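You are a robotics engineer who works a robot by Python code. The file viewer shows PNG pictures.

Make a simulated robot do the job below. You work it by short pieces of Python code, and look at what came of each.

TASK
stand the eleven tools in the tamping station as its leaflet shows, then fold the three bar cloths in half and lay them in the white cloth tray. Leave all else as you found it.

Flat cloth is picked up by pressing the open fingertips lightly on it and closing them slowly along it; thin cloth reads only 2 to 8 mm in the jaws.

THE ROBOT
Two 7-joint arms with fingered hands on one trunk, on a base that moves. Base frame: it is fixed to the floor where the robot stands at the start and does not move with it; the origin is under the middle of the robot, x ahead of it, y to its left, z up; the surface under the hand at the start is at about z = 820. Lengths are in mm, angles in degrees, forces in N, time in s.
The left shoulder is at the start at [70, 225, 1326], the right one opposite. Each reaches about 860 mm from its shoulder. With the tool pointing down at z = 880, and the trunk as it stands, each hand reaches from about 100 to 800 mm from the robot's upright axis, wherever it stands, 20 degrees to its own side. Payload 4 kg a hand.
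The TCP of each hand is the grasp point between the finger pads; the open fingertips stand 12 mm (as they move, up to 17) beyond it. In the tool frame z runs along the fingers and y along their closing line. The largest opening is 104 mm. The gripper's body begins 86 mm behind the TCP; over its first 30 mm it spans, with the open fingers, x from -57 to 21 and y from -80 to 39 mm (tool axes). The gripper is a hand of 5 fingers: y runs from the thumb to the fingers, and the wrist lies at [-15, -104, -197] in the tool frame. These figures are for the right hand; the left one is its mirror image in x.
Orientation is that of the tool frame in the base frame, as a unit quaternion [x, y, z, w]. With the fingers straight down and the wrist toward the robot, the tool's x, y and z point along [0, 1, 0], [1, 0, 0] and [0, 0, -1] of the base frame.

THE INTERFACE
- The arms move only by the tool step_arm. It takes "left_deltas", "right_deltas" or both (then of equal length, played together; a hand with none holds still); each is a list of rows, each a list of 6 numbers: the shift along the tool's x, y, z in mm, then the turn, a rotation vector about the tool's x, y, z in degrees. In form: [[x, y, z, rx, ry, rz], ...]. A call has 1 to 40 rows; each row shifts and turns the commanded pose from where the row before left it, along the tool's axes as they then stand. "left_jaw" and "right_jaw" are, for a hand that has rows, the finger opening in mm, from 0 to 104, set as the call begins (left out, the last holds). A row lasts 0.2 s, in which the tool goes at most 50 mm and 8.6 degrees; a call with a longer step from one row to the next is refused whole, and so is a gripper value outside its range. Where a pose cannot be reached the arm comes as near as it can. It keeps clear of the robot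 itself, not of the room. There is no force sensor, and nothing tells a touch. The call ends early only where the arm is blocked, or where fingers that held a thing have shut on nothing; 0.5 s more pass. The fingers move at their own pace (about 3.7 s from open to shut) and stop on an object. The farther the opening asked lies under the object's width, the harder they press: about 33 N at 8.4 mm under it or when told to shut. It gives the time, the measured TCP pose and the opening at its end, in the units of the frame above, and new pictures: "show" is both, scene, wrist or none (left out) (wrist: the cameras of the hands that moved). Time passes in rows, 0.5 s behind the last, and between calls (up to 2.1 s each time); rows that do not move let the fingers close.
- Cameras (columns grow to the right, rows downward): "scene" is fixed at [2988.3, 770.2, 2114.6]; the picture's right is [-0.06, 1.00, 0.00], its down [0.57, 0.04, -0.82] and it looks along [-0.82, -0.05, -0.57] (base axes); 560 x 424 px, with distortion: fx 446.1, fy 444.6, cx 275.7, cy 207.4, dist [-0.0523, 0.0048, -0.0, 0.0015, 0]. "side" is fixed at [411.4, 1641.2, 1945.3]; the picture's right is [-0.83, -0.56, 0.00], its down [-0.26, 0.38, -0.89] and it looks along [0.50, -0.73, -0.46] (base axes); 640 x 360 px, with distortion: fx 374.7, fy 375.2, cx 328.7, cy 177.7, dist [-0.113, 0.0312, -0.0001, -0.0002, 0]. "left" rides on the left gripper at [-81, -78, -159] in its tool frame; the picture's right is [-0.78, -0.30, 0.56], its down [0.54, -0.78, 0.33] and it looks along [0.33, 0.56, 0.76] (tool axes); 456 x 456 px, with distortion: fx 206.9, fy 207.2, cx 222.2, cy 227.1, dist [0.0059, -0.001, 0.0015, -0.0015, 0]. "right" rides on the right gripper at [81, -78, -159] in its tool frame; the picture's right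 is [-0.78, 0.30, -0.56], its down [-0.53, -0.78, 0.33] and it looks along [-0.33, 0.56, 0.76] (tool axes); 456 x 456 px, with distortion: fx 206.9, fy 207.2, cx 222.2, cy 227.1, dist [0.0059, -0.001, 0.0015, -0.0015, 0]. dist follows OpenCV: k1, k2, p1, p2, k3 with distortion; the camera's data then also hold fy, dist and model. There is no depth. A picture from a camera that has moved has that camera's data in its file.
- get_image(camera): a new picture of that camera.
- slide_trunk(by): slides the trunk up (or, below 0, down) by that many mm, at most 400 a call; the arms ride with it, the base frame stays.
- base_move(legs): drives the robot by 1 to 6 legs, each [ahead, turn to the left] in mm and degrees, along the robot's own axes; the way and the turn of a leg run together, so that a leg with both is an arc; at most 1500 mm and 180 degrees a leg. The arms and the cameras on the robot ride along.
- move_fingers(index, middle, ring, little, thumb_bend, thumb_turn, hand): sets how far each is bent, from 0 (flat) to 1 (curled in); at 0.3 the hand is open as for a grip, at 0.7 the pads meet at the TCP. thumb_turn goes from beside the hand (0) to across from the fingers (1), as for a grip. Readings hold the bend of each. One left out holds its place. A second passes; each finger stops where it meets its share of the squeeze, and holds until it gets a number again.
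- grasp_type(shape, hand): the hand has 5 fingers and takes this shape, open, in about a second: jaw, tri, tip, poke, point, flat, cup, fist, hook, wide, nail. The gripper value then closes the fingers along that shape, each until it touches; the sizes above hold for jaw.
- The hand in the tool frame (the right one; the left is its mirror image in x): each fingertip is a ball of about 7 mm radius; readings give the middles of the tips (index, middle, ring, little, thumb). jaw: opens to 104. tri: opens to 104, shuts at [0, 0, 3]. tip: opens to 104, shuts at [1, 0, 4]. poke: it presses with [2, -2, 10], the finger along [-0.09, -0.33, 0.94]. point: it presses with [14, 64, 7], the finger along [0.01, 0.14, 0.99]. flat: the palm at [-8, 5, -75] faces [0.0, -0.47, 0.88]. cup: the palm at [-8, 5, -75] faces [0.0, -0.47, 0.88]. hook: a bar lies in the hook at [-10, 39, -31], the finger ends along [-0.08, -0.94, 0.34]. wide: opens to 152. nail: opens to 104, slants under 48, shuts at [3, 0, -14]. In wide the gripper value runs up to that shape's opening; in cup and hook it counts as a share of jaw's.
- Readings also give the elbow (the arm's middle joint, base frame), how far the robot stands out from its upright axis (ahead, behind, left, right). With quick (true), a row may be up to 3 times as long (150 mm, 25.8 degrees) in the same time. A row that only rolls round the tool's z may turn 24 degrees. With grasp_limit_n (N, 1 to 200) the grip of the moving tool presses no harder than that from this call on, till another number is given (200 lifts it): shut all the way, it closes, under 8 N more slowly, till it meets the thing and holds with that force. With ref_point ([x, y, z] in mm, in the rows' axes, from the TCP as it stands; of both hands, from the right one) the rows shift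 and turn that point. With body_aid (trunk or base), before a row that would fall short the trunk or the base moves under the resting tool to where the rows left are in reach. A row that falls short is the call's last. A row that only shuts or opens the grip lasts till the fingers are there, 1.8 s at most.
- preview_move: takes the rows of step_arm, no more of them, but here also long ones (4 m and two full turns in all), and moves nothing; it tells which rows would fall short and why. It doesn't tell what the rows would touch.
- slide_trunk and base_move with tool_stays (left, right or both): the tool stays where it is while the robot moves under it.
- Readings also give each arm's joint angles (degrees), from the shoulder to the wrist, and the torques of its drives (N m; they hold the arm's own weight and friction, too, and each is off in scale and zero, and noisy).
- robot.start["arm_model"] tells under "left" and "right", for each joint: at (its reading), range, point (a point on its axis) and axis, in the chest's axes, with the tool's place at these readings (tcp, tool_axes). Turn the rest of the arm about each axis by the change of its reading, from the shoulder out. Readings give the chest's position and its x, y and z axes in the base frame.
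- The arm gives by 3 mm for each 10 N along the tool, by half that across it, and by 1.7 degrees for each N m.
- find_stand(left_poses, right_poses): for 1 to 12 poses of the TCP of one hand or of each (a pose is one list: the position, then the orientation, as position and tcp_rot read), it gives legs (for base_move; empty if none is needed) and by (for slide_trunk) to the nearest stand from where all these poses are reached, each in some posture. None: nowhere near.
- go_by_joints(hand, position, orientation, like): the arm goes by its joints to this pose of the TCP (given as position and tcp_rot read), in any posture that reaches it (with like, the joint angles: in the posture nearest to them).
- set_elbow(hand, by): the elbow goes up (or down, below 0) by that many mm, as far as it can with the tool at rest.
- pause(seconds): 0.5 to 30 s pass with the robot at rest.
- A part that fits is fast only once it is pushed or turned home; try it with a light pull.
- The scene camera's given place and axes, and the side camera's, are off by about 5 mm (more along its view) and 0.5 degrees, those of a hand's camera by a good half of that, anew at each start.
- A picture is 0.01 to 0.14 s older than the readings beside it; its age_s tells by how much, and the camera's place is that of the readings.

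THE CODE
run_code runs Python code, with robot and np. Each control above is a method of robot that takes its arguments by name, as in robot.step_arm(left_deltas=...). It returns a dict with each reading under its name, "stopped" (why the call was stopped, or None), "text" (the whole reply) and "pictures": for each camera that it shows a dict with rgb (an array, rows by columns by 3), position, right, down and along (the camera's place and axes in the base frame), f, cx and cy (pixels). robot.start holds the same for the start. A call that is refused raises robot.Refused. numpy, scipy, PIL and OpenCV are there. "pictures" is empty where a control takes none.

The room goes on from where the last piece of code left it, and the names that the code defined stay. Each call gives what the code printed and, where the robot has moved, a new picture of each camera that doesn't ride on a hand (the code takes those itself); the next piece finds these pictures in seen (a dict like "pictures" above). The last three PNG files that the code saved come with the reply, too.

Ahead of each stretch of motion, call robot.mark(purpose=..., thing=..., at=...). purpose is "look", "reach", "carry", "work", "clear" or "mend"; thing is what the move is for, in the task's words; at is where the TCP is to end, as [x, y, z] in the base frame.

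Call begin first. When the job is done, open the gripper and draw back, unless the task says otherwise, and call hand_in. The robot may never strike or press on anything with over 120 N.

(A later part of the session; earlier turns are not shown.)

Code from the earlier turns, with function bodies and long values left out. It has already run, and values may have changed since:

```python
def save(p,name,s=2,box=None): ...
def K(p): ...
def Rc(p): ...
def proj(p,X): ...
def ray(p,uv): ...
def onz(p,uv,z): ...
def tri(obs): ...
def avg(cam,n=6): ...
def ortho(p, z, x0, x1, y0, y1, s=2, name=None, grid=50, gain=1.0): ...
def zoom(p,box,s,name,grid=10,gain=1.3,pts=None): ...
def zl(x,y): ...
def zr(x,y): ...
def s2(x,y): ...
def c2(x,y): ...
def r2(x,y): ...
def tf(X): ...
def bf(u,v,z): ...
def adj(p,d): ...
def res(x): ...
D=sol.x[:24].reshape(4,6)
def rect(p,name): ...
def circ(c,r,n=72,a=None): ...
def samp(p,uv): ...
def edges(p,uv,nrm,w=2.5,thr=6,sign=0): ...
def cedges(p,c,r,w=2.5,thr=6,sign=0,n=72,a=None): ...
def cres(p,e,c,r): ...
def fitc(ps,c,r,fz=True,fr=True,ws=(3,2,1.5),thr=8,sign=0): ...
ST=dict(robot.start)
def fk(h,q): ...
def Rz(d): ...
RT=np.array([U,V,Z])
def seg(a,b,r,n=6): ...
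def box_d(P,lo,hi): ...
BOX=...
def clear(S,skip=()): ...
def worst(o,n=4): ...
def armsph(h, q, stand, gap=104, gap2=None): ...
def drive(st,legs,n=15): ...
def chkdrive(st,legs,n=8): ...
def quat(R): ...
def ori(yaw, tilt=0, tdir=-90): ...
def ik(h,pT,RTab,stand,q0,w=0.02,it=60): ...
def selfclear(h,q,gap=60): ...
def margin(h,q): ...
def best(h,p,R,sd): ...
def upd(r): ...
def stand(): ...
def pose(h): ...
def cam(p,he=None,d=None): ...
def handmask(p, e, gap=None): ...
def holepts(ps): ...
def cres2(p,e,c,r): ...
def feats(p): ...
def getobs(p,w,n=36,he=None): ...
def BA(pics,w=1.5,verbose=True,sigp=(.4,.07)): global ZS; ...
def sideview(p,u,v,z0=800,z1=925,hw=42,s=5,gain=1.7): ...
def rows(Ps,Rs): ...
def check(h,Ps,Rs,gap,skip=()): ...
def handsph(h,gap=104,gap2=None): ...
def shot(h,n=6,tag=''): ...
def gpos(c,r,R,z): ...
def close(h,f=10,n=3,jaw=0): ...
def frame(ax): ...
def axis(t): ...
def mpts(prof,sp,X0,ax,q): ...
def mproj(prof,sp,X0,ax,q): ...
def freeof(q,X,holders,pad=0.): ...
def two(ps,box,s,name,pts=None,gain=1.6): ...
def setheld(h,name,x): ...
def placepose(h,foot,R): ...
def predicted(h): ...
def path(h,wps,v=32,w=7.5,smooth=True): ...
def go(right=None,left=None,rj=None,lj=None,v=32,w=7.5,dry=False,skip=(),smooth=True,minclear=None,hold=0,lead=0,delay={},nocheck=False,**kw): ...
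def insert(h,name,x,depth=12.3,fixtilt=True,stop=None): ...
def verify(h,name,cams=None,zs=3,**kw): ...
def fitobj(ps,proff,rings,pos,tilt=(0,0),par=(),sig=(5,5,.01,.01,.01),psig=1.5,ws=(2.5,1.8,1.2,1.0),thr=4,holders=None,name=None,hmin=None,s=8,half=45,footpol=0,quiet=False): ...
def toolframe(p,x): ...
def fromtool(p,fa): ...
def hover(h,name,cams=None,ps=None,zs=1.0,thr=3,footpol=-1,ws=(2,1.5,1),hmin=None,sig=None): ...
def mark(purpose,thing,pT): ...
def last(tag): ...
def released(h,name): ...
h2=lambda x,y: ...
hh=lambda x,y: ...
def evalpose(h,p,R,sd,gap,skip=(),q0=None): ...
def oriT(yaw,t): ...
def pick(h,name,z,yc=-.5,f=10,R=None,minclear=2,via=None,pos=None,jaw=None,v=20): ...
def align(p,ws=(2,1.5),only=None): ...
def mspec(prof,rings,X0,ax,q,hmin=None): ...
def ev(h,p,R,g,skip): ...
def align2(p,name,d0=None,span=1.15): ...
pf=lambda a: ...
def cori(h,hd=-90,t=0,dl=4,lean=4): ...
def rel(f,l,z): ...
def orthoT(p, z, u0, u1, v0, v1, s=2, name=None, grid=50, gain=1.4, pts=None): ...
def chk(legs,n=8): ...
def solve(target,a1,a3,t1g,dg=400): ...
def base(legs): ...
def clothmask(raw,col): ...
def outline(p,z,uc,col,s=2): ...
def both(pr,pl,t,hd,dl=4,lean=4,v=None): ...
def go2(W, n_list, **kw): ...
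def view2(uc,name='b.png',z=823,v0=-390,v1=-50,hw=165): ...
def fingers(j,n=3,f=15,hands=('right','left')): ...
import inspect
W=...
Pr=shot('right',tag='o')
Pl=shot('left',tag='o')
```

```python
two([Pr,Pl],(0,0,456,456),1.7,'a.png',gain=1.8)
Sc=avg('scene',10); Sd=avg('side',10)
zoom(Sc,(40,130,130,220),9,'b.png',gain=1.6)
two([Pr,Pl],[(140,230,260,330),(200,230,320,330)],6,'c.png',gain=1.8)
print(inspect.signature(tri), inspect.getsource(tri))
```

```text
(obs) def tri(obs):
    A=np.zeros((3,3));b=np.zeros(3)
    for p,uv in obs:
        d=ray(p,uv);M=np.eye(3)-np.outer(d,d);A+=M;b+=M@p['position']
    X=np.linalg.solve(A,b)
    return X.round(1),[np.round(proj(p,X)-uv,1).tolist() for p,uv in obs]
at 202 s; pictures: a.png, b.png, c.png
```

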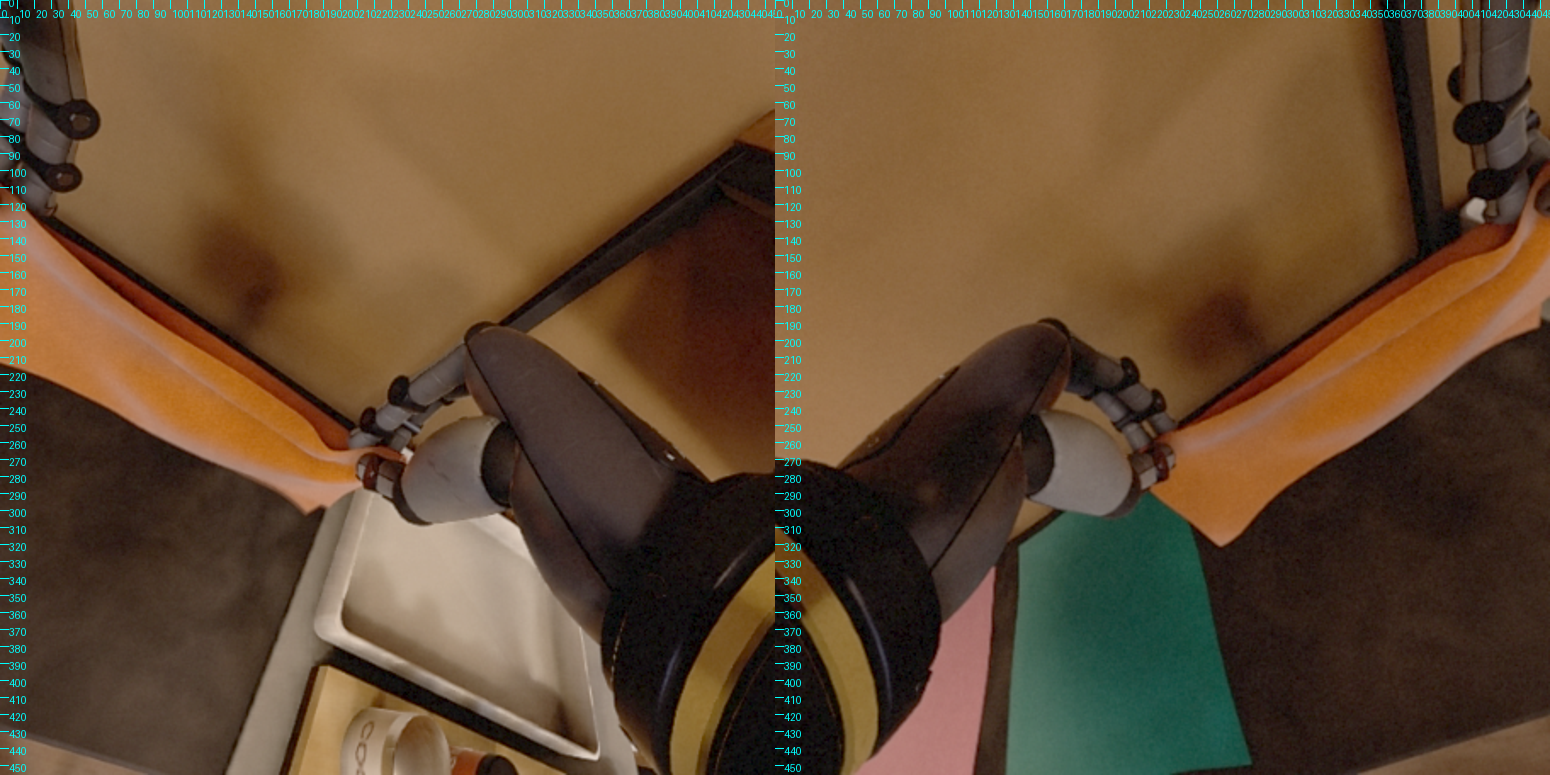

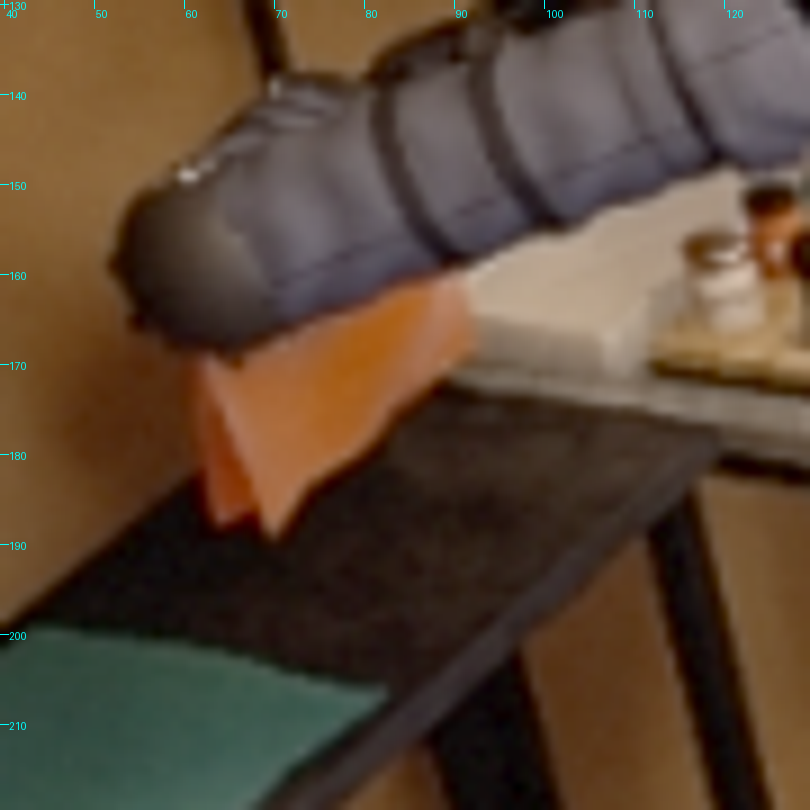

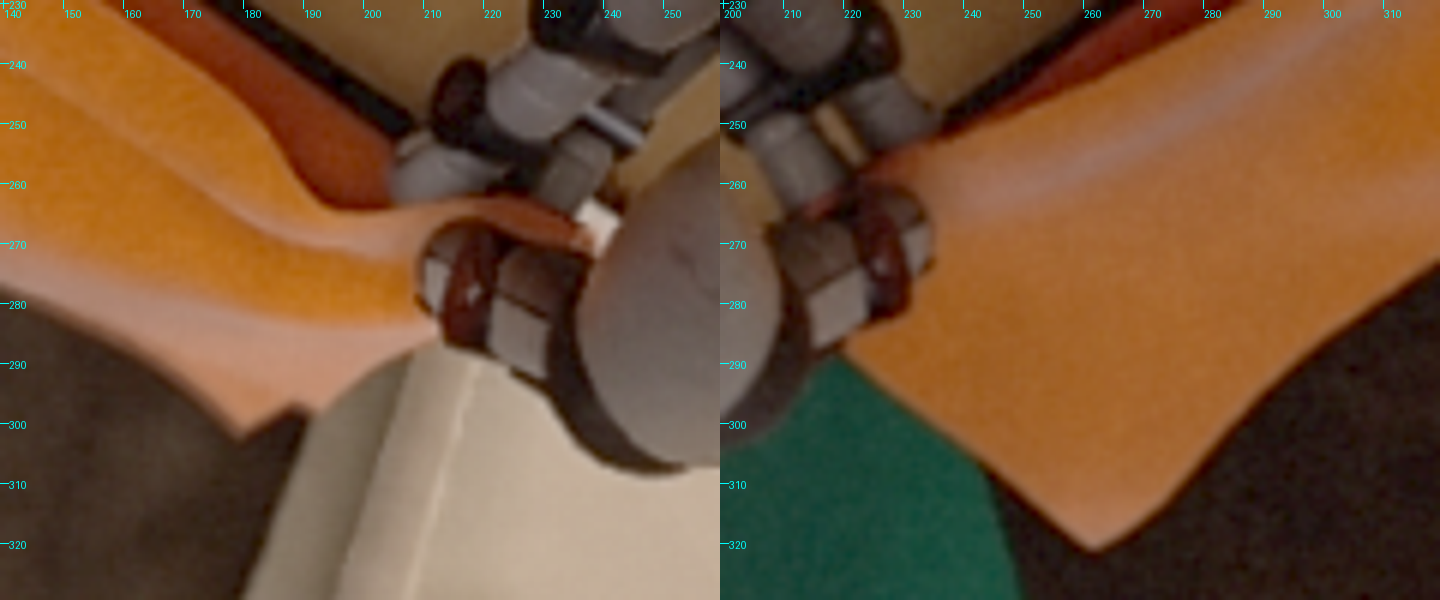

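```python
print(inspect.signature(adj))
Scc=adj(Sc,D[3]); Sdc=adj(Sd,D[2])
def T(obs):
    X,e=tri(obs); return (RT@X).round(1),e
print('front left',T([(cam(Pl),np.array([262,321.])),(Scc,np.array([70,189.3]))]))
print('front right',T([(cam(Pr),np.array([179.5,302.5])),(cam(Pl),np.array([449.5,192.5]))]))
print('front right',T([(cam(Pr),np.array([179.5,302.5])),(Scc,np.array([92.5,168]))]))
two([Pl,Pr],[(376,90,456,230),(0,90,80,230)],6,'c.png',gain=1.8)
zoom(Sd,(400,140,480,200),10,'b.png',gain=1.6)
# rays
for z in(850,860,870,880,890):
    print(z,'BL',(RT@onz(Scc,np.array([63.3,188.]),z)).round(0),'BR',(RT@onz(cam(Pr),np.array([190.5,299.]),z)).round(0))
```

```text
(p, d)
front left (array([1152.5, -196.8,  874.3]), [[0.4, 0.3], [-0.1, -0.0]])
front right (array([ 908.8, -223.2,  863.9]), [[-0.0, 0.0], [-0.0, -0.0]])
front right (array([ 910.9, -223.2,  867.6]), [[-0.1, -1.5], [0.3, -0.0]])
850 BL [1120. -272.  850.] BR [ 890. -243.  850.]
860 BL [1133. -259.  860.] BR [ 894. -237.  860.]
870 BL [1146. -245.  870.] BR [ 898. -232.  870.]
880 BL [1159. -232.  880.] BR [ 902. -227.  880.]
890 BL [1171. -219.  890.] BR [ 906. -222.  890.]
at 202 s; pictures: c.png, b.png
```

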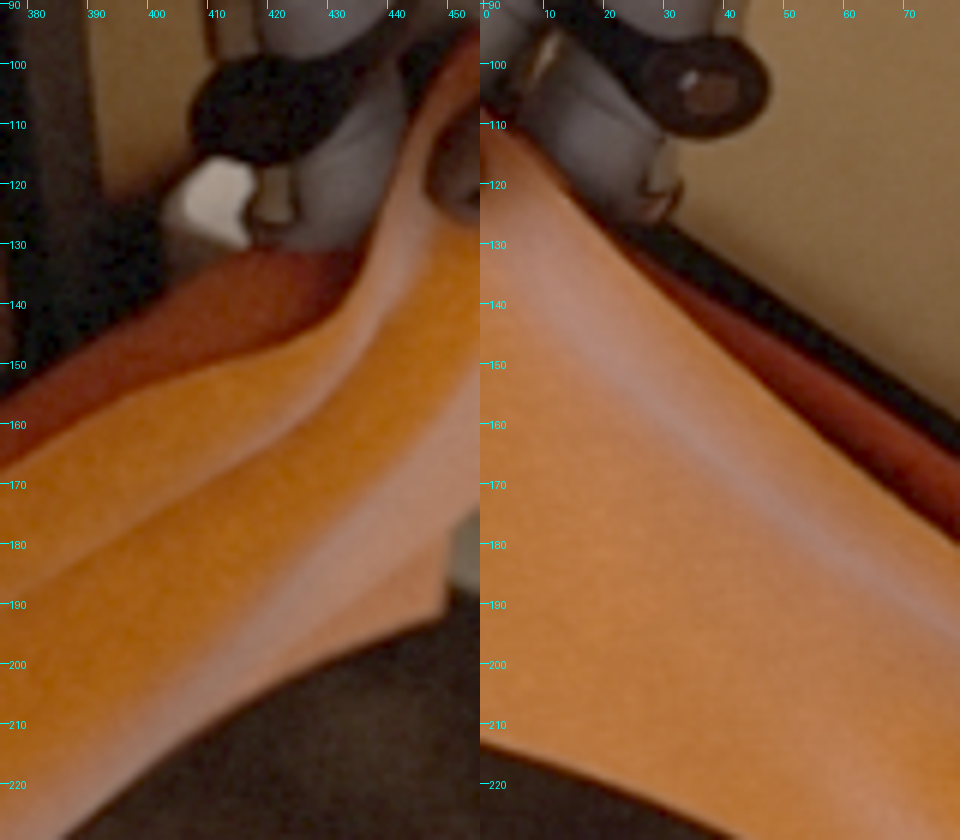

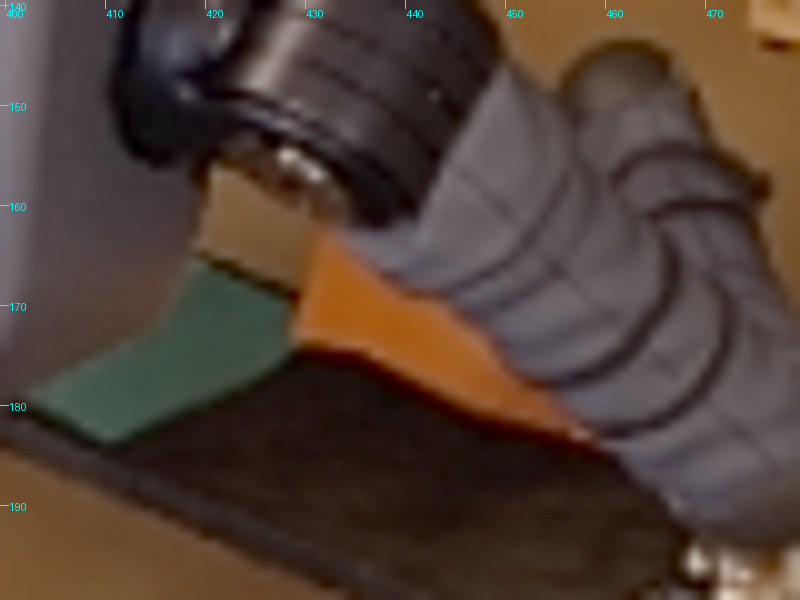

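```python
print(stand())
hd=stand()[2]
W=[both((926.5,-150,1000),(1124.5,-150,1000),20,-90,4,2),both((927,-25,1050),(1124,-25,1050),28,-90,4,2)]
go2(W,[3,4],skip=('bench',),dry=True)
for a1,a3 in[(-150,150),(-200,150),(-120,100),(-200,200),(-250,250)]:
    L=solve((670,415,-89),a1,a3,-70,350); print(L); 
    P=drive(stand(),L); print([np.round(P[15*i+14][:3]).tolist() for i in range(3)], min(np.hypot(s[0]-856,s[1]-143) for s in P).round(), max(s[1] for s in P))
```

```text
(np.float64(1032.4091649685497), np.float64(436.33519923212947), np.float64(-91.31248870395441), np.float64(1326.8))
right rows 9 margin 8 ikerr 0.0 q [21.0, 36.0, -56.0, 136.0, -17.0, -80.0, 60.0] [('shelf', 36, 0), ('brk2', 38, 0), ('leaf2', 71, 0), ('leaf', 103, 0), ('post2', 106, 0)]
left rows 9 margin 7 ikerr 0.0 q [63.0, 43.0, -100.0, 137.0, -9.0, -92.0, 95.0] [('wall', 113, 0), ('shelf', 166, 0), ('brk2', 173, 0), ('leaf2', 202, 0), ('leaf', 229, 0)]
[[-150.0, -85.6], [365.4, 0.0], [150.0, 87.9]]
[[1127.0, 534.0, -177.0], [763.0, 515.0, -177.0], [670.0, 415.0, -89.0]] 330.0 534.3317229611147
[[-200.0, -80.9], [399.3, 0.0], [150.0, 83.2]]
[[1155.0, 573.0, -172.0], [759.0, 519.0, -172.0], [670.0, 415.0, -89.0]] 330.0 573.4809806031028
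[[-120.0, -83.6], [378.1, 0.0], [100.0, 85.9]]
[[1107.0, 516.0, -175.0], [731.0, 483.0, -175.0], [670.0, 415.0, -89.0]] 330.0 516.4017152067959
[[-200.0, -85.6], [366.2, 0.0], [200.0, 87.9]]
[[1159.0, 567.0, -177.0], [793.0, 547.0, -177.0], [670.0, 415.0, -89.0]] 329.0 566.9972308707767
[[-250.0, -85.7], [367.0, 0.0], [250.0, 88.0]]
[[1191.0, 599.0, -177.0], [824.0, 580.0, -177.0], [670.0, 415.0, -89.0]] 329.0 599.4877802109585
at 202 s; pictures: scene, side
```

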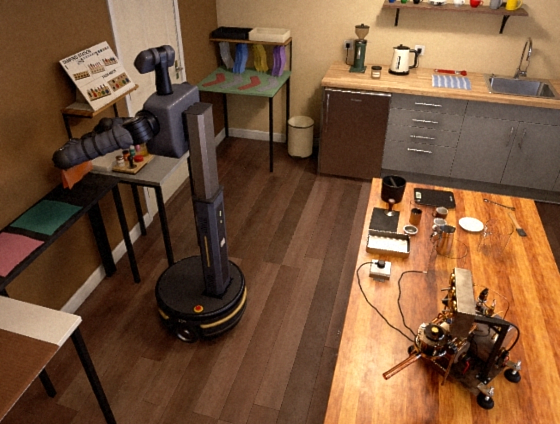

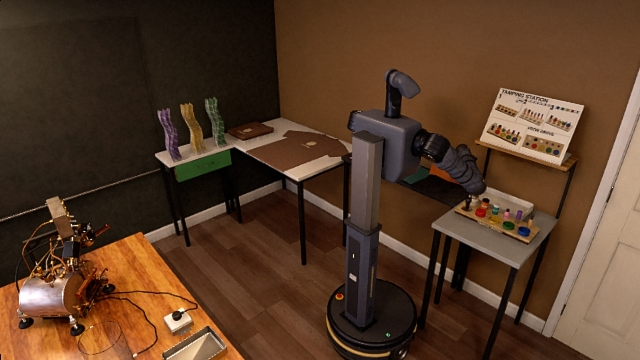

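```python
mark('carry','orange bar cloth',[927,-50,1055])
W=[both((926.5,-160,1003),(1124.5,-160,1003),19,-90,4,2),both((927,-50,1055),(1124,-50,1055),28,-90,4,2)]
go2(W,[3,4],skip=('bench',),minclear=10)
L=solve((672,415,-89),-130,130,-80,350); print(L); chk(L)
for h in('right','left'): print(np.array(ST[h+'_fingertips'])[[0,1,4]].tolist())
```

```text
right rows 9 margin 11 ikerr 0.1 q [25.0, 35.0, -54.0, 133.0, -13.0, -79.0, 59.0] [('shelf', 36, 0), ('brk2', 38, 0), ('leaf2', 71, 0), ('leaf', 103, 0), ('post2', 106, 0)]
left rows 9 margin 11 ikerr 0.0 q [65.0, 43.0, -98.0, 133.0, -6.0, -88.0, 95.0] [('wall', 113, 0), ('shelf', 166, 0), ('brk2', 173, 0), ('leaf2', 202, 0), ('leaf', 229, 0)]
right at [ 926.6  -50.2 1054.4] err [-0.4 -0.2 -0.6] rot err [ 0.21  0.03 -0.09] gap 1.3 q [25.0, 35.0, -54.0, 133.0, -13.0, -79.0, 59.0] chest z 1326.0
left at [1124.4  -50.5 1054.7] err [ 0.4 -0.5 -0.3] rot err [-0.01 -0.11 -0.1 ] gap 7.3 q [64.0, 43.0, -97.0, 134.0, -6.0, -88.0, 94.0] chest z 1326.0
[[-130.0, -85.5], [363.3, 0.0], [130.0, 87.8]]
[[1115.0, 521.0, -177.0], [752.0, 501.0, -177.0], [672.0, 415.0, -89.0]] [('Bleg2', 32), ('Rshelf', 57), ('Lshelf', 60), ('Bleg1', 70), ('Lleaf2', 77), ('Lbrk2', 85), ('Rleaf2', 86), ('Ltamper', 100)]
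[[10.4, 3.0, 3.5], [-8.6, 10.2, 2.4], [-0.3, -7.8, 1.5]]
[[-8.2, 9.4, 3.6], [9.2, 8.5, 2.7], [-1.3, -5.3, 1.3]]
at 204 s; pictures: scene, side
```

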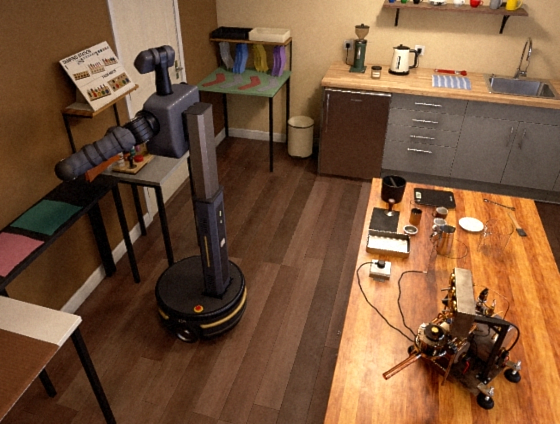

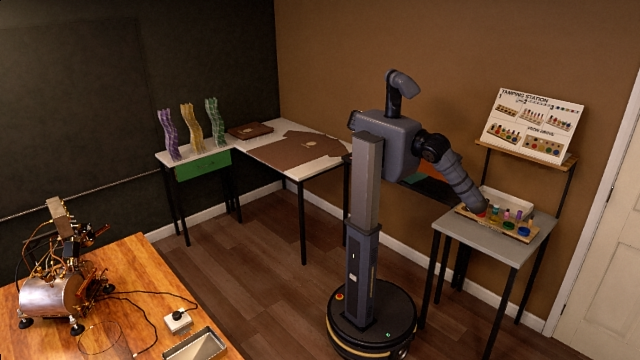

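```python
L=solve((668,416,-88.5),-160,170,-80,350); print(L); chk(L)
mark('carry','orange bar cloth',[690,-72,1055])
base(L)
for h in('right','left'): print(pose(h)[0].round(1),ST[h+'_finger_gap'],np.array(ST[h+'_fingertips'])[[0,1,4]].tolist())
Pr=shot('right',tag='o'); Pl=shot('left',tag='o')
two([Pr,Pl],(0,0,456,456),1.7,'a.png',gain=1.8)
```

```text
[[-160.0, -86.8], [361.8, 0.0], [170.0, 89.6]]
[[1135.0, 539.0, -178.0], [773.0, 527.0, -178.0], [668.0, 416.0, -89.0]] [('Bleg2', 36), ('Rshelf', 57), ('Lshelf', 66), ('Bleg1', 68), ('Rleaf2', 86), ('Lbrk2', 87), ('Lleaf2', 94), ('Ltamper', 100)]
stand [ 659.8  426.2  -91.5 1326.5] {}
[ 552.4  -59.8 1054.8] 0.3 [[8.6, 1.8, 3.6], [-8.6, 10.2, 2.4], [-2.2, -7.2, 2.0]]
[ 749.9  -60.8 1055. ] 7.3 [[-8.2, 9.4, 3.6], [9.2, 8.5, 2.7], [-1.2, -5.8, 1.0]]
at 215 s; pictures: scene, side, a.png
```

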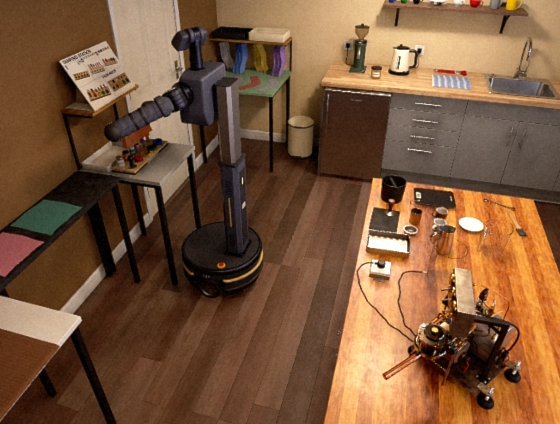

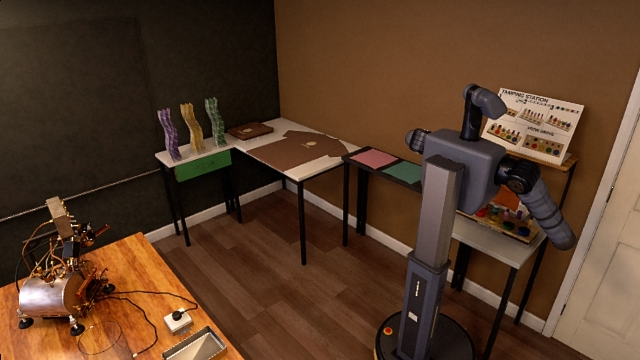

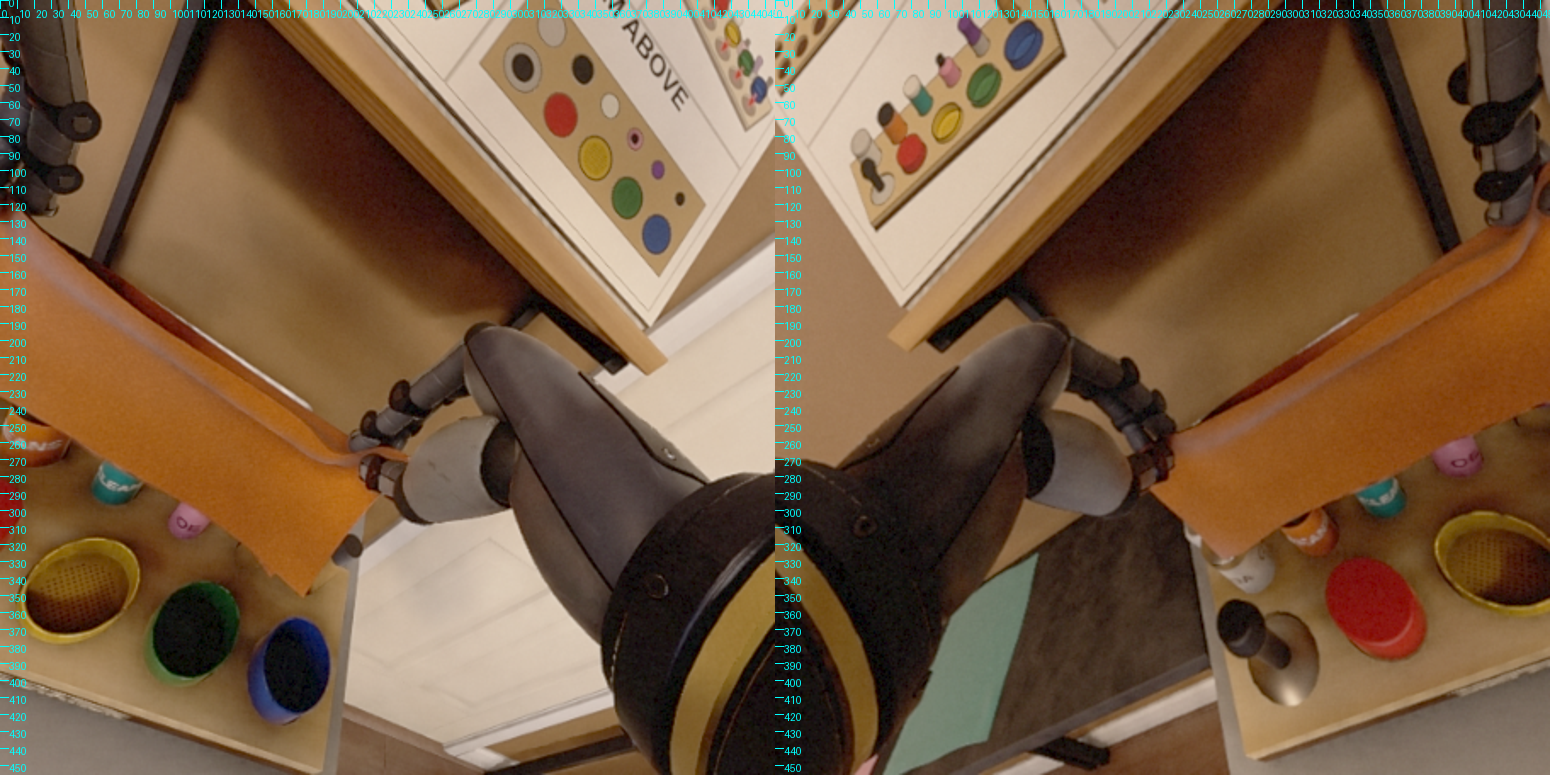

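```python
def TW(v,z,t,uc=696,hw=98.5,vr=0,zr=0,dl=4,lean=2): return both((uc-hw,v+vr,z+zr),(uc+hw,v,z),t,-90,dl,lean)
W=[TW(-150,1048,34),TW(-200,1015,36),TW(-275,985,33),TW(-305,968,30)]
go2(W,[4,3,3,2],dry=True)
sd=stand()
for v,z,t in[(-318,950,28),(-325,945,28),(-290,915,24),(-250,885,18),(-215,858,12),(-200,848,8),(-200,848,12),(-205,845,15)]:
    a,b=TW(v,z,t); print(v,z,t,[ (np.round(x[0][3]),np.round(x[1],1),x[2]) for x in (evalpose('right',a[0],a[1],sd,5),evalpose('left',b[0],b[1],sd,5))])
Sc=avg('scene',10); Sd=avg('side',10)
zoom(Sc,(80,100,180,190),9,'b.png',gain=1.6); zoom(Sd,(450,160,560,250),9,'c.png',gain=1.6)
```

```text
right rows 14 margin 11 ikerr 0.0 q [45.0, 12.0, -56.0, 68.0, -13.0, -42.0, 62.0] [('shelf', 40, 6), ('wall', 42, 14), ('leaf2', 69, 6), ('leaf', 98, 10), ('trayB', 99, 14)]
left rows 14 margin 11 ikerr 0.0 q [68.0, 31.0, -98.0, 76.0, -6.0, -42.0, 99.0] [('shelf', 40, 6), ('wall', 41, 14), ('post2', 41, 14), ('brk2', 46, 8), ('leaf2', 69, 6)]
-318 950 28 [(np.float64(60.0), np.float64(0.0), [('wall', 26), ('shelf', 58), ('trayB', 77)]), (np.float64(69.0), np.float64(0.0), [('wall', 26), ('post2', 28), ('shelf', 53)])]
-325 945 28 [(np.float64(57.0), np.float64(0.0), [('wall', 19), ('shelf', 61), ('trayB', 70)]), (np.float64(66.0), np.float64(0.0), [('wall', 19), ('post2', 23), ('shelf', 54)])]
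-290 915 24 [(np.float64(63.0), np.float64(0.0), [('wall', 50), ('trayB', 57), ('trayN', 63)]), (np.float64(71.0), np.float64(0.0), [('post2', 49), ('wall', 50), ('trayB', 57)])]
-250 885 18 [(np.float64(68.0), np.float64(0.0), [('trayN', 44), ('purple', 49), ('table', 50)]), (np.float64(76.0), np.float64(0.0), [('trayFar', 42), ('table', 50), ('white', 50)])]
-215 858 12 [(np.float64(71.0), np.float64(0.0), [('trayF', 13), ('pink', 24), ('table', 24)]), (np.float64(78.0), np.float64(0.0), [('trayF', 13), ('white', 16), ('table', 24)])]
-200 848 8 [(np.float64(71.0), np.float64(0.0), [('trayF', -1), ('pink', 12), ('table', 15)]), (np.float64(79.0), np.float64(0.0), [('trayF', -1), ('white', 4), ('table', 15)])]
-200 848 12 [(np.float64(73.0), np.float64(0.0), [('trayF', -3), ('pink', 7), ('table', 14)]), (np.float64(80.0), np.float64(0.1), [('trayF', -3), ('white', -1), ('table', 14)])]
-205 845 15 [(np.float64(72.0), np.float64(0.0), [('trayF', -5), ('pink', 3), ('purple', 10)]), (np.float64(79.0), np.float64(0.0), [('trayF', -5), ('white', -4), ('table', 11)])]
at 215 s; pictures: scene, side, b.png, c.png
```

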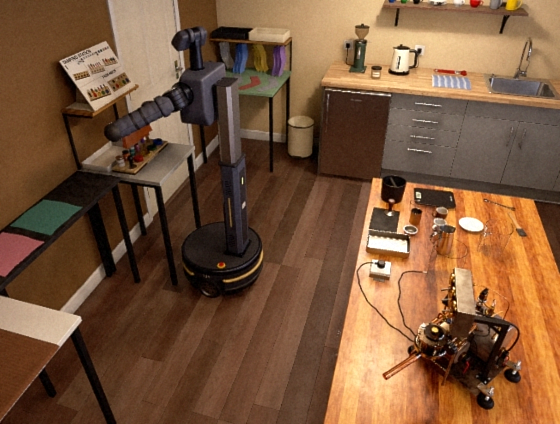

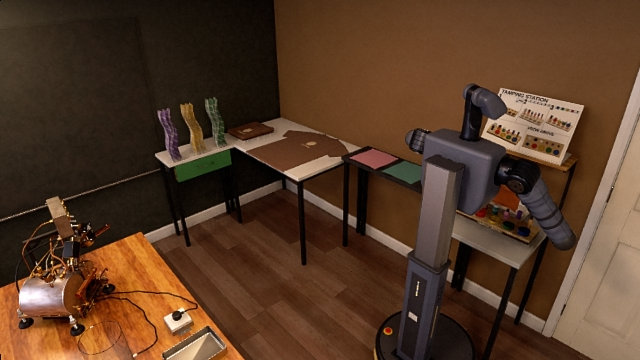

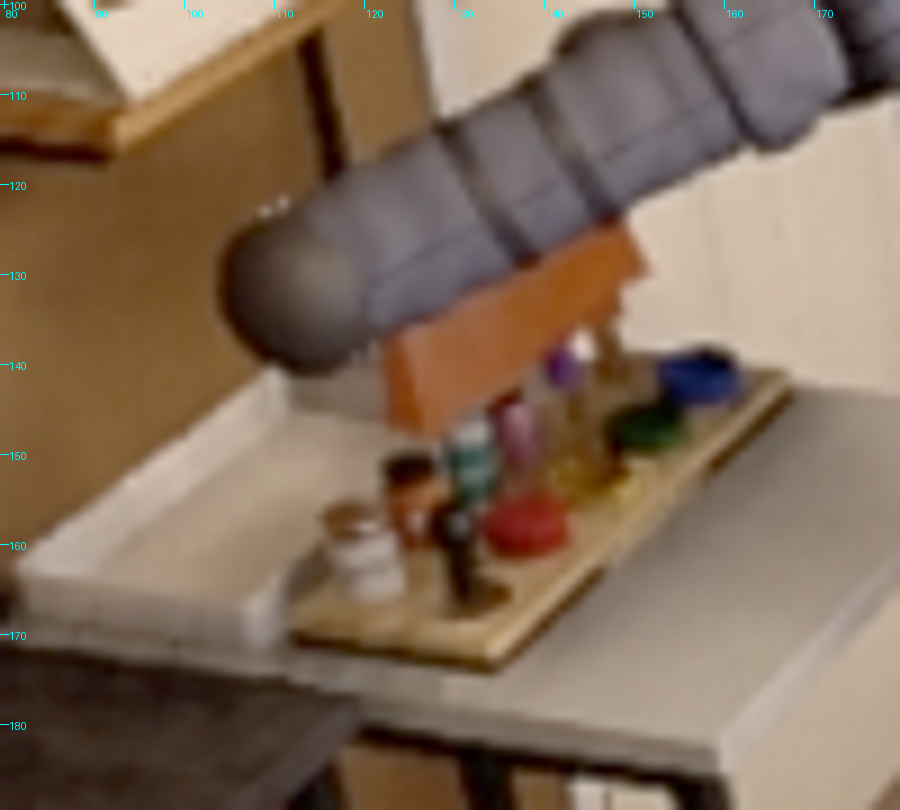

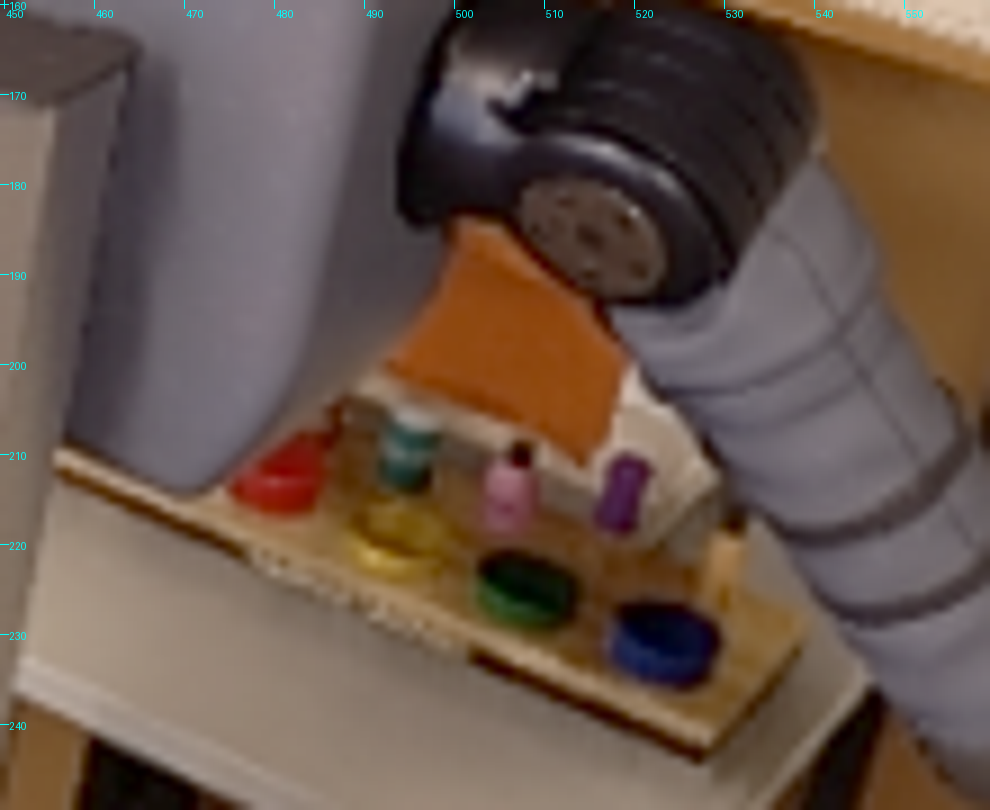

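```python
Scc=adj(Sc,D[3]); Sdc=adj(Sd,D[2])
print('FL',T([(cam(Pl),np.array([266,328.])),(Scc,np.array([126,148.3]))]))
print('R1',T([(cam(Pr),np.array([180,351.])),(Scc,np.array([151.5,129.7]))]),T([(cam(Pr),np.array([180,351.])),(Sdc,np.array([514.5,211.5]))]))
print('R2',T([(cam(Pr),np.array([160,337.])),(Scc,np.array([148,136]))]),T([(cam(Pr),np.array([160,337.])),(Sdc,np.array([514.5,211.5]))]))
mark('carry','orange bar cloth',[598,-305,968])
W=[TW(-150,1058,36),TW(-200,1022,38),TW(-275,987,34),TW(-305,968,30)]
go2(W,[4,3,3,2],minclear=20)
Pr=shot('right',tag='o'); Pl=shot('left',tag='o')
two([Pr,Pl],(0,0,456,456),1.7,'a.png',gain=1.8)
Sc=avg('scene',10); Sd=avg('side',10)
zoom(Sc,(60,100,160,190),9,'b.png',gain=1.6); zoom(Sd,(450,160,560,250),9,'c.png',gain=1.6)
for h in('right','left'): print(np.array(ST[h+'_fingertips'])[[0,1,4]].tolist())
```

```text
FL (array([776.1, -66.5, 945.7]), [[-2.2, -2.9], [0.6, 0.4]])
R1 (array([525.7, -37.4, 956.7]), [[0.2, -3.6], [0.5, 0.1]]) (array([532.7, -26.2, 958. ]), [[-7.5, 4.2], [1.4, -0.8]])
R2 (array([536.2, -65.2, 915.3]), [[0.3, -1.5], [0.3, 0.1]]) (array([544.5, -48.8, 938.2]), [[-0.4, 0.2], [0.1, -0.0]])
right rows 14 margin 11 ikerr 0.1 q [45.0, 12.0, -56.0, 68.0, -13.0, -42.0, 63.0] [('shelf', 36, 6), ('wall', 42, 14), ('leaf2', 65, 6), ('leaf', 96, 10), ('trayB', 99, 14)]
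left rows 14 margin 11 ikerr 0.0 q [68.0, 31.0, -98.0, 76.0, -6.0, -42.0, 100.0] [('shelf', 36, 6), ('wall', 41, 14), ('post2', 41, 14), ('brk2', 42, 8), ('leaf2', 65, 6)]
right at [ 597.7 -304.7  968.3] err [0.2 0.3 0.3] rot err [ 0.06  0.07 -0.06] gap 0.3 q [45.0, 12.0, -56.0, 68.0, -13.0, -42.0, 62.0] chest z 1327.5
left at [ 794.9 -305.   967.8] err [ 0.4  0.  -0.2] rot err [-0.13 -0.12 -0.01] gap 7.3 q [67.0, 31.0, -97.0, 76.0, -6.0, -42.0, 99.0] chest z 1327.5
[[8.6, 1.8, 3.6], [-8.6, 10.2, 2.4], [-2.2, -7.2, 2.0]]
[[-8.2, 9.4, 3.6], [9.2, 8.5, 2.7], [-1.2, -5.8, 1.0]]
at 219 s; pictures: scene, side, a.png, b.png, c.png
```

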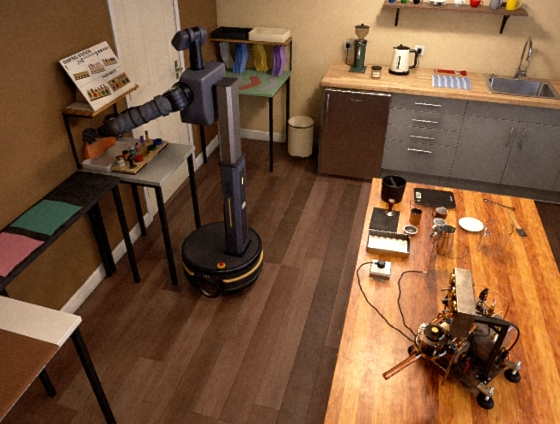

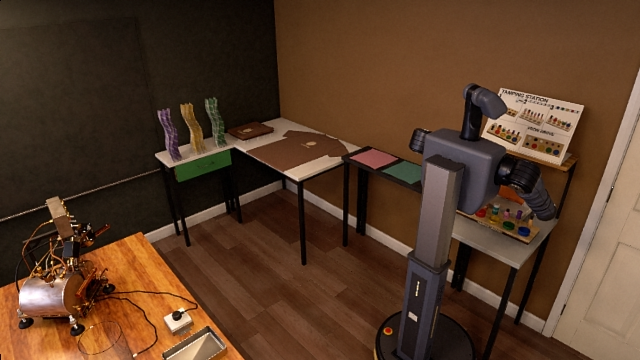

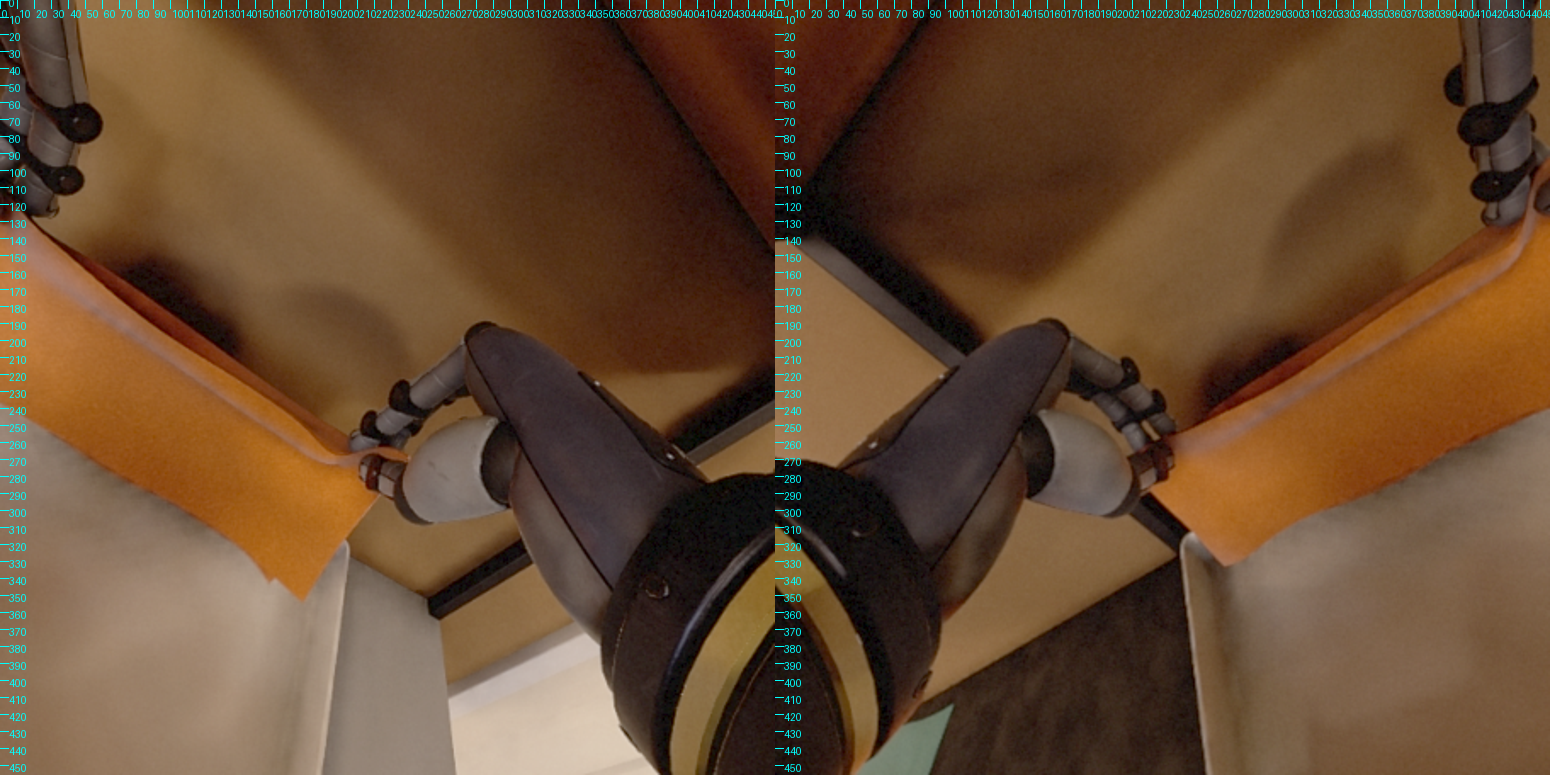

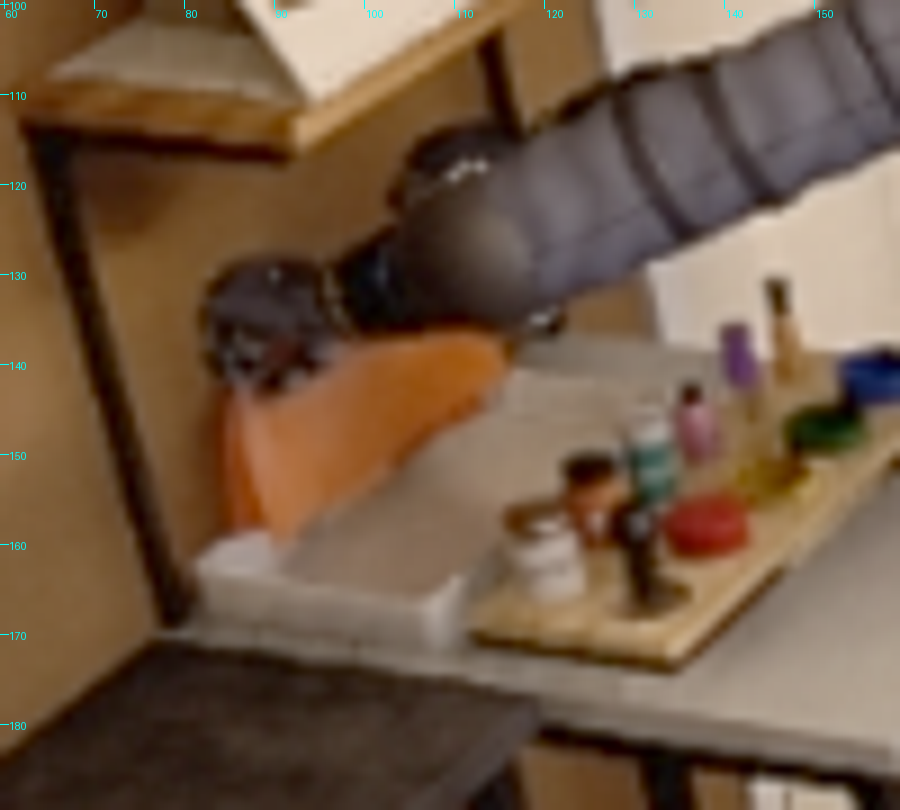

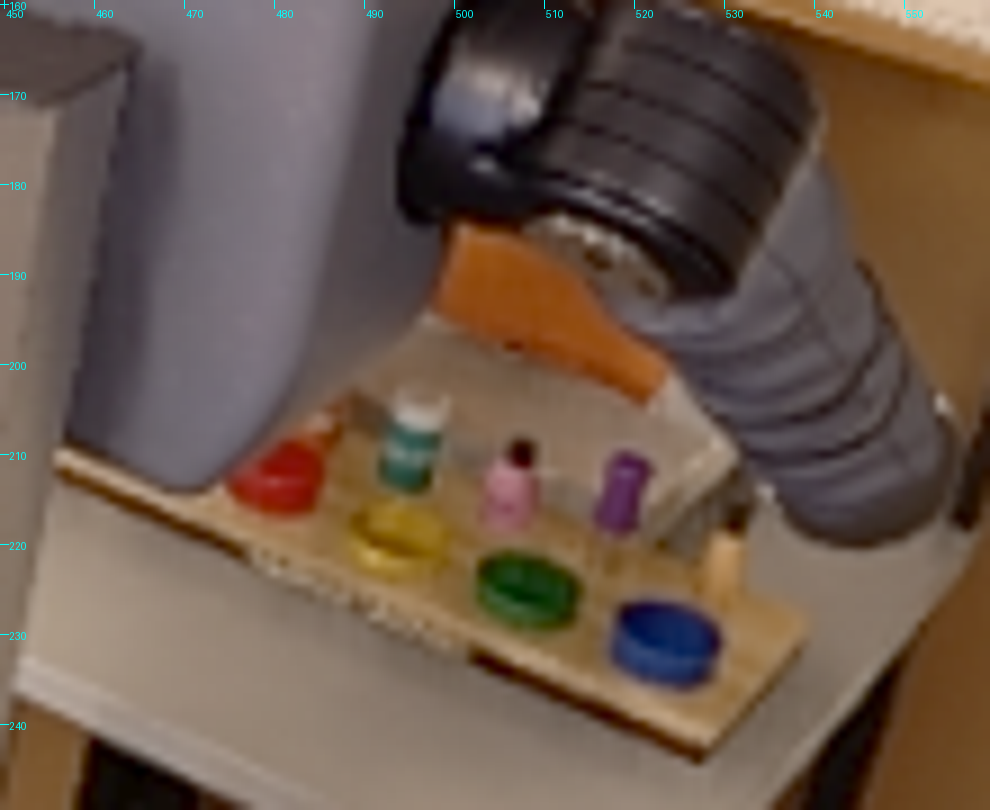

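```python
Scc=adj(Sc,D[3]); Sdc=adj(Sd,D[2])
print('FL',T([(cam(Pl),np.array([265.5,333.])),(Scc,np.array([90,160.5]))]))
print('FR',T([(cam(Pr),np.array([178,353.])),(Scc,np.array([116,141.5]))]))
print('BR',T([(cam(Pr),np.array([159,343.])),(Sdc,np.array([521.5,204.5]))]))
for z in(850,860,870): print('BL',(RT@onz(Scc,np.array([85.3,158.5]),z)).round(0))
for z in(824,830,840,850): print('BR',(RT@onz(cam(Pr),np.array([159,343.]),z)).round(0),(RT@onz(Sdc,np.array([521.5,204.5]),z)).round(0))
for v,z,t in[(-190,975,22),(-190,975,15),(-185,935,18),(-185,935,12),(-225,922,15),(-260,880,12),(-300,850,12),(-310,848,12),(-310,848,18),(-315,845,18),(-315,845,25)]:
    a,b=TW(v,z,t); print(v,z,t,[ (float(np.round(x[0][3])),float(np.round(x[1],1)),x[2]) for x in (evalpose('right',a[0],a[1],sd,5),evalpose('left',b[0],b[1],sd,5))])
```

```text
FL (array([ 821.8, -307. ,  857.2]), [[-0.5, -0.6], [0.1, 0.1]])
FR (array([ 570.6, -284.4,  866. ]), [[-0.0, -2.5], [0.4, 0.1]])
BR (array([ 588. , -290.6,  855.6]), [[1.5, -0.7], [-0.3, 0.1]])
BL [ 796. -362.  850.]
BL [ 811. -348.  860.]
BL [ 827. -334.  870.]
BR [ 577. -310.  824.] [ 603. -350.  824.]
BR [ 580. -306.  830.] [ 600. -340.  830.]
BR [ 583. -299.  840.] [ 595. -321.  840.]
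BR [ 587. -293.  850.] [ 590. -303.  850.]
-190 975 22 [(96.0, 0.0, [('pink', 80), ('shelf', 81), ('purple', 84)]), (103.0, 0.0, [('white', 73), ('brk2', 74), ('shelf', 81)])]
-190 975 15 [(94.0, 0.0, [('shelf', 63), ('pink', 80), ('purple', 84)]), (101.0, 0.1, [('shelf', 63), ('brk2', 68), ('white', 74)])]
-185 935 18 [(92.0, 0.0, [('pink', 48), ('purple', 56), ('trayF', 59)]), (98.0, 0.0, [('white', 41), ('trayF', 59), ('orange', 67)])]
-185 935 12 [(90.0, 0.1, [('pink', 49), ('purple', 58), ('trayF', 60)]), (97.0, 0.0, [('white', 41), ('trayF', 60), ('orange', 69)])]
-225 922 15 [(80.0, 0.0, [('trayF', 63), ('trayN', 68), ('pink', 69)]), (87.0, 0.0, [('white', 61), ('trayF', 63), ('trayFar', 66)])]
-260 880 12 [(62.0, 0.0, [('trayN', 42), ('table', 46), ('trayB', 61)]), (70.0, 0.1, [('trayFar', 39), ('table', 46), ('trayB', 61)])]
-300 850 12 [(38.0, 0.0, [('trayB', 13), ('table', 16), ('trayN', 25)]), (50.0, 0.0, [('trayB', 13), ('table', 16), ('trayFar', 24)])]
-310 848 12 [(30.0, 0.0, [('trayB', 3), ('table', 14), ('wall', 18)]), (45.0, 0.0, [('trayB', 3), ('table', 14), ('wall', 18)])]
-310 848 18 [(35.0, 0.0, [('trayB', 6), ('table', 13), ('trayN', 23)]), (49.0, 0.0, [('trayB', 6), ('table', 13), ('trayFar', 22)])]
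-315 845 18 [(31.0, 0.0, [('trayB', 1), ('table', 10), ('wall', 19)]), (46.0, 0.0, [('trayB', 1), ('table', 10), ('wall', 19)])]
-315 845 25 [(34.0, 0.0, [('trayB', 3), ('table', 9), ('purple', 20)]), (47.0, 0.0, [('trayB', 3), ('table', 9), ('trayFar', 19)])]
at 219 s; pictures: none, as the robot has not moved
```

```python
mark('carry','orange bar cloth',[598,-198,950])
W=[TW(-268,957,26,vr=-4,zr=2),TW(-181,944,18,vr=-17,zr=6,hw=98)]
go2(W,[2,4],minclear=20)
def look(sc=(70,110,160,190)):
    global Pr,Pl,Sc,Sd,Scc,Sdc
    Pr=shot('right',tag='o'); Pl=shot('left',tag='o')
    two([Pr,Pl],[(0,100,330,456),(126,100,456,456)],2.3,'a.png',gain=1.8)
    Sc=avg('scene',10); Sd=avg('side',10); Scc=adj(Sc,D[3]); Sdc=adj(Sd,D[2])
    zoom(Sc,sc,9,'b.png',gain=1.6)
    for h in('right','left'): print(np.array(ST[h+'_fingertips'])[[0,1,4]].tolist())
look()
```

```text
right rows 8 margin 35 ikerr 0.0 q [38.0, 20.0, -58.0, 91.0, -2.0, -61.0, 57.0] [('wall', 42, 0), ('shelf', 53, 0), ('pink', 70, 8), ('purple', 73, 8), ('trayF', 78, 8)]
left rows 8 margin 44 ikerr 0.0 q [67.0, 41.0, -101.0, 100.0, 5.0, -55.0, 95.0] [('wall', 41, 0), ('post2', 41, 0), ('white', 43, 8), ('shelf', 53, 0), ('brk2', 58, 0)]
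right at [ 597.6 -197.9  950.3] err [-0.4  0.1  0.3] rot err [-0.09  0.03 -0.23] gap 0.3 q [38.0, 20.0, -58.0, 91.0, -2.0, -61.0, 58.0] chest z 1325.9
left at [ 793.7 -180.4  943.8] err [-0.3  0.6 -0.2] rot err [-0.14 -0.07  0.13] gap 7.3 q [68.0, 41.0, -102.0, 101.0, 5.0, -56.0, 95.0] chest z 1325.9
[[8.6, 1.8, 3.6], [-8.6, 10.2, 2.4], [-2.2, -7.2, 2.0]]
[[-8.2, 9.4, 3.6], [9.2, 8.5, 2.7], [-1.2, -5.8, 1.0]]
at 222 s; pictures: scene, side, a.png, b.png
```

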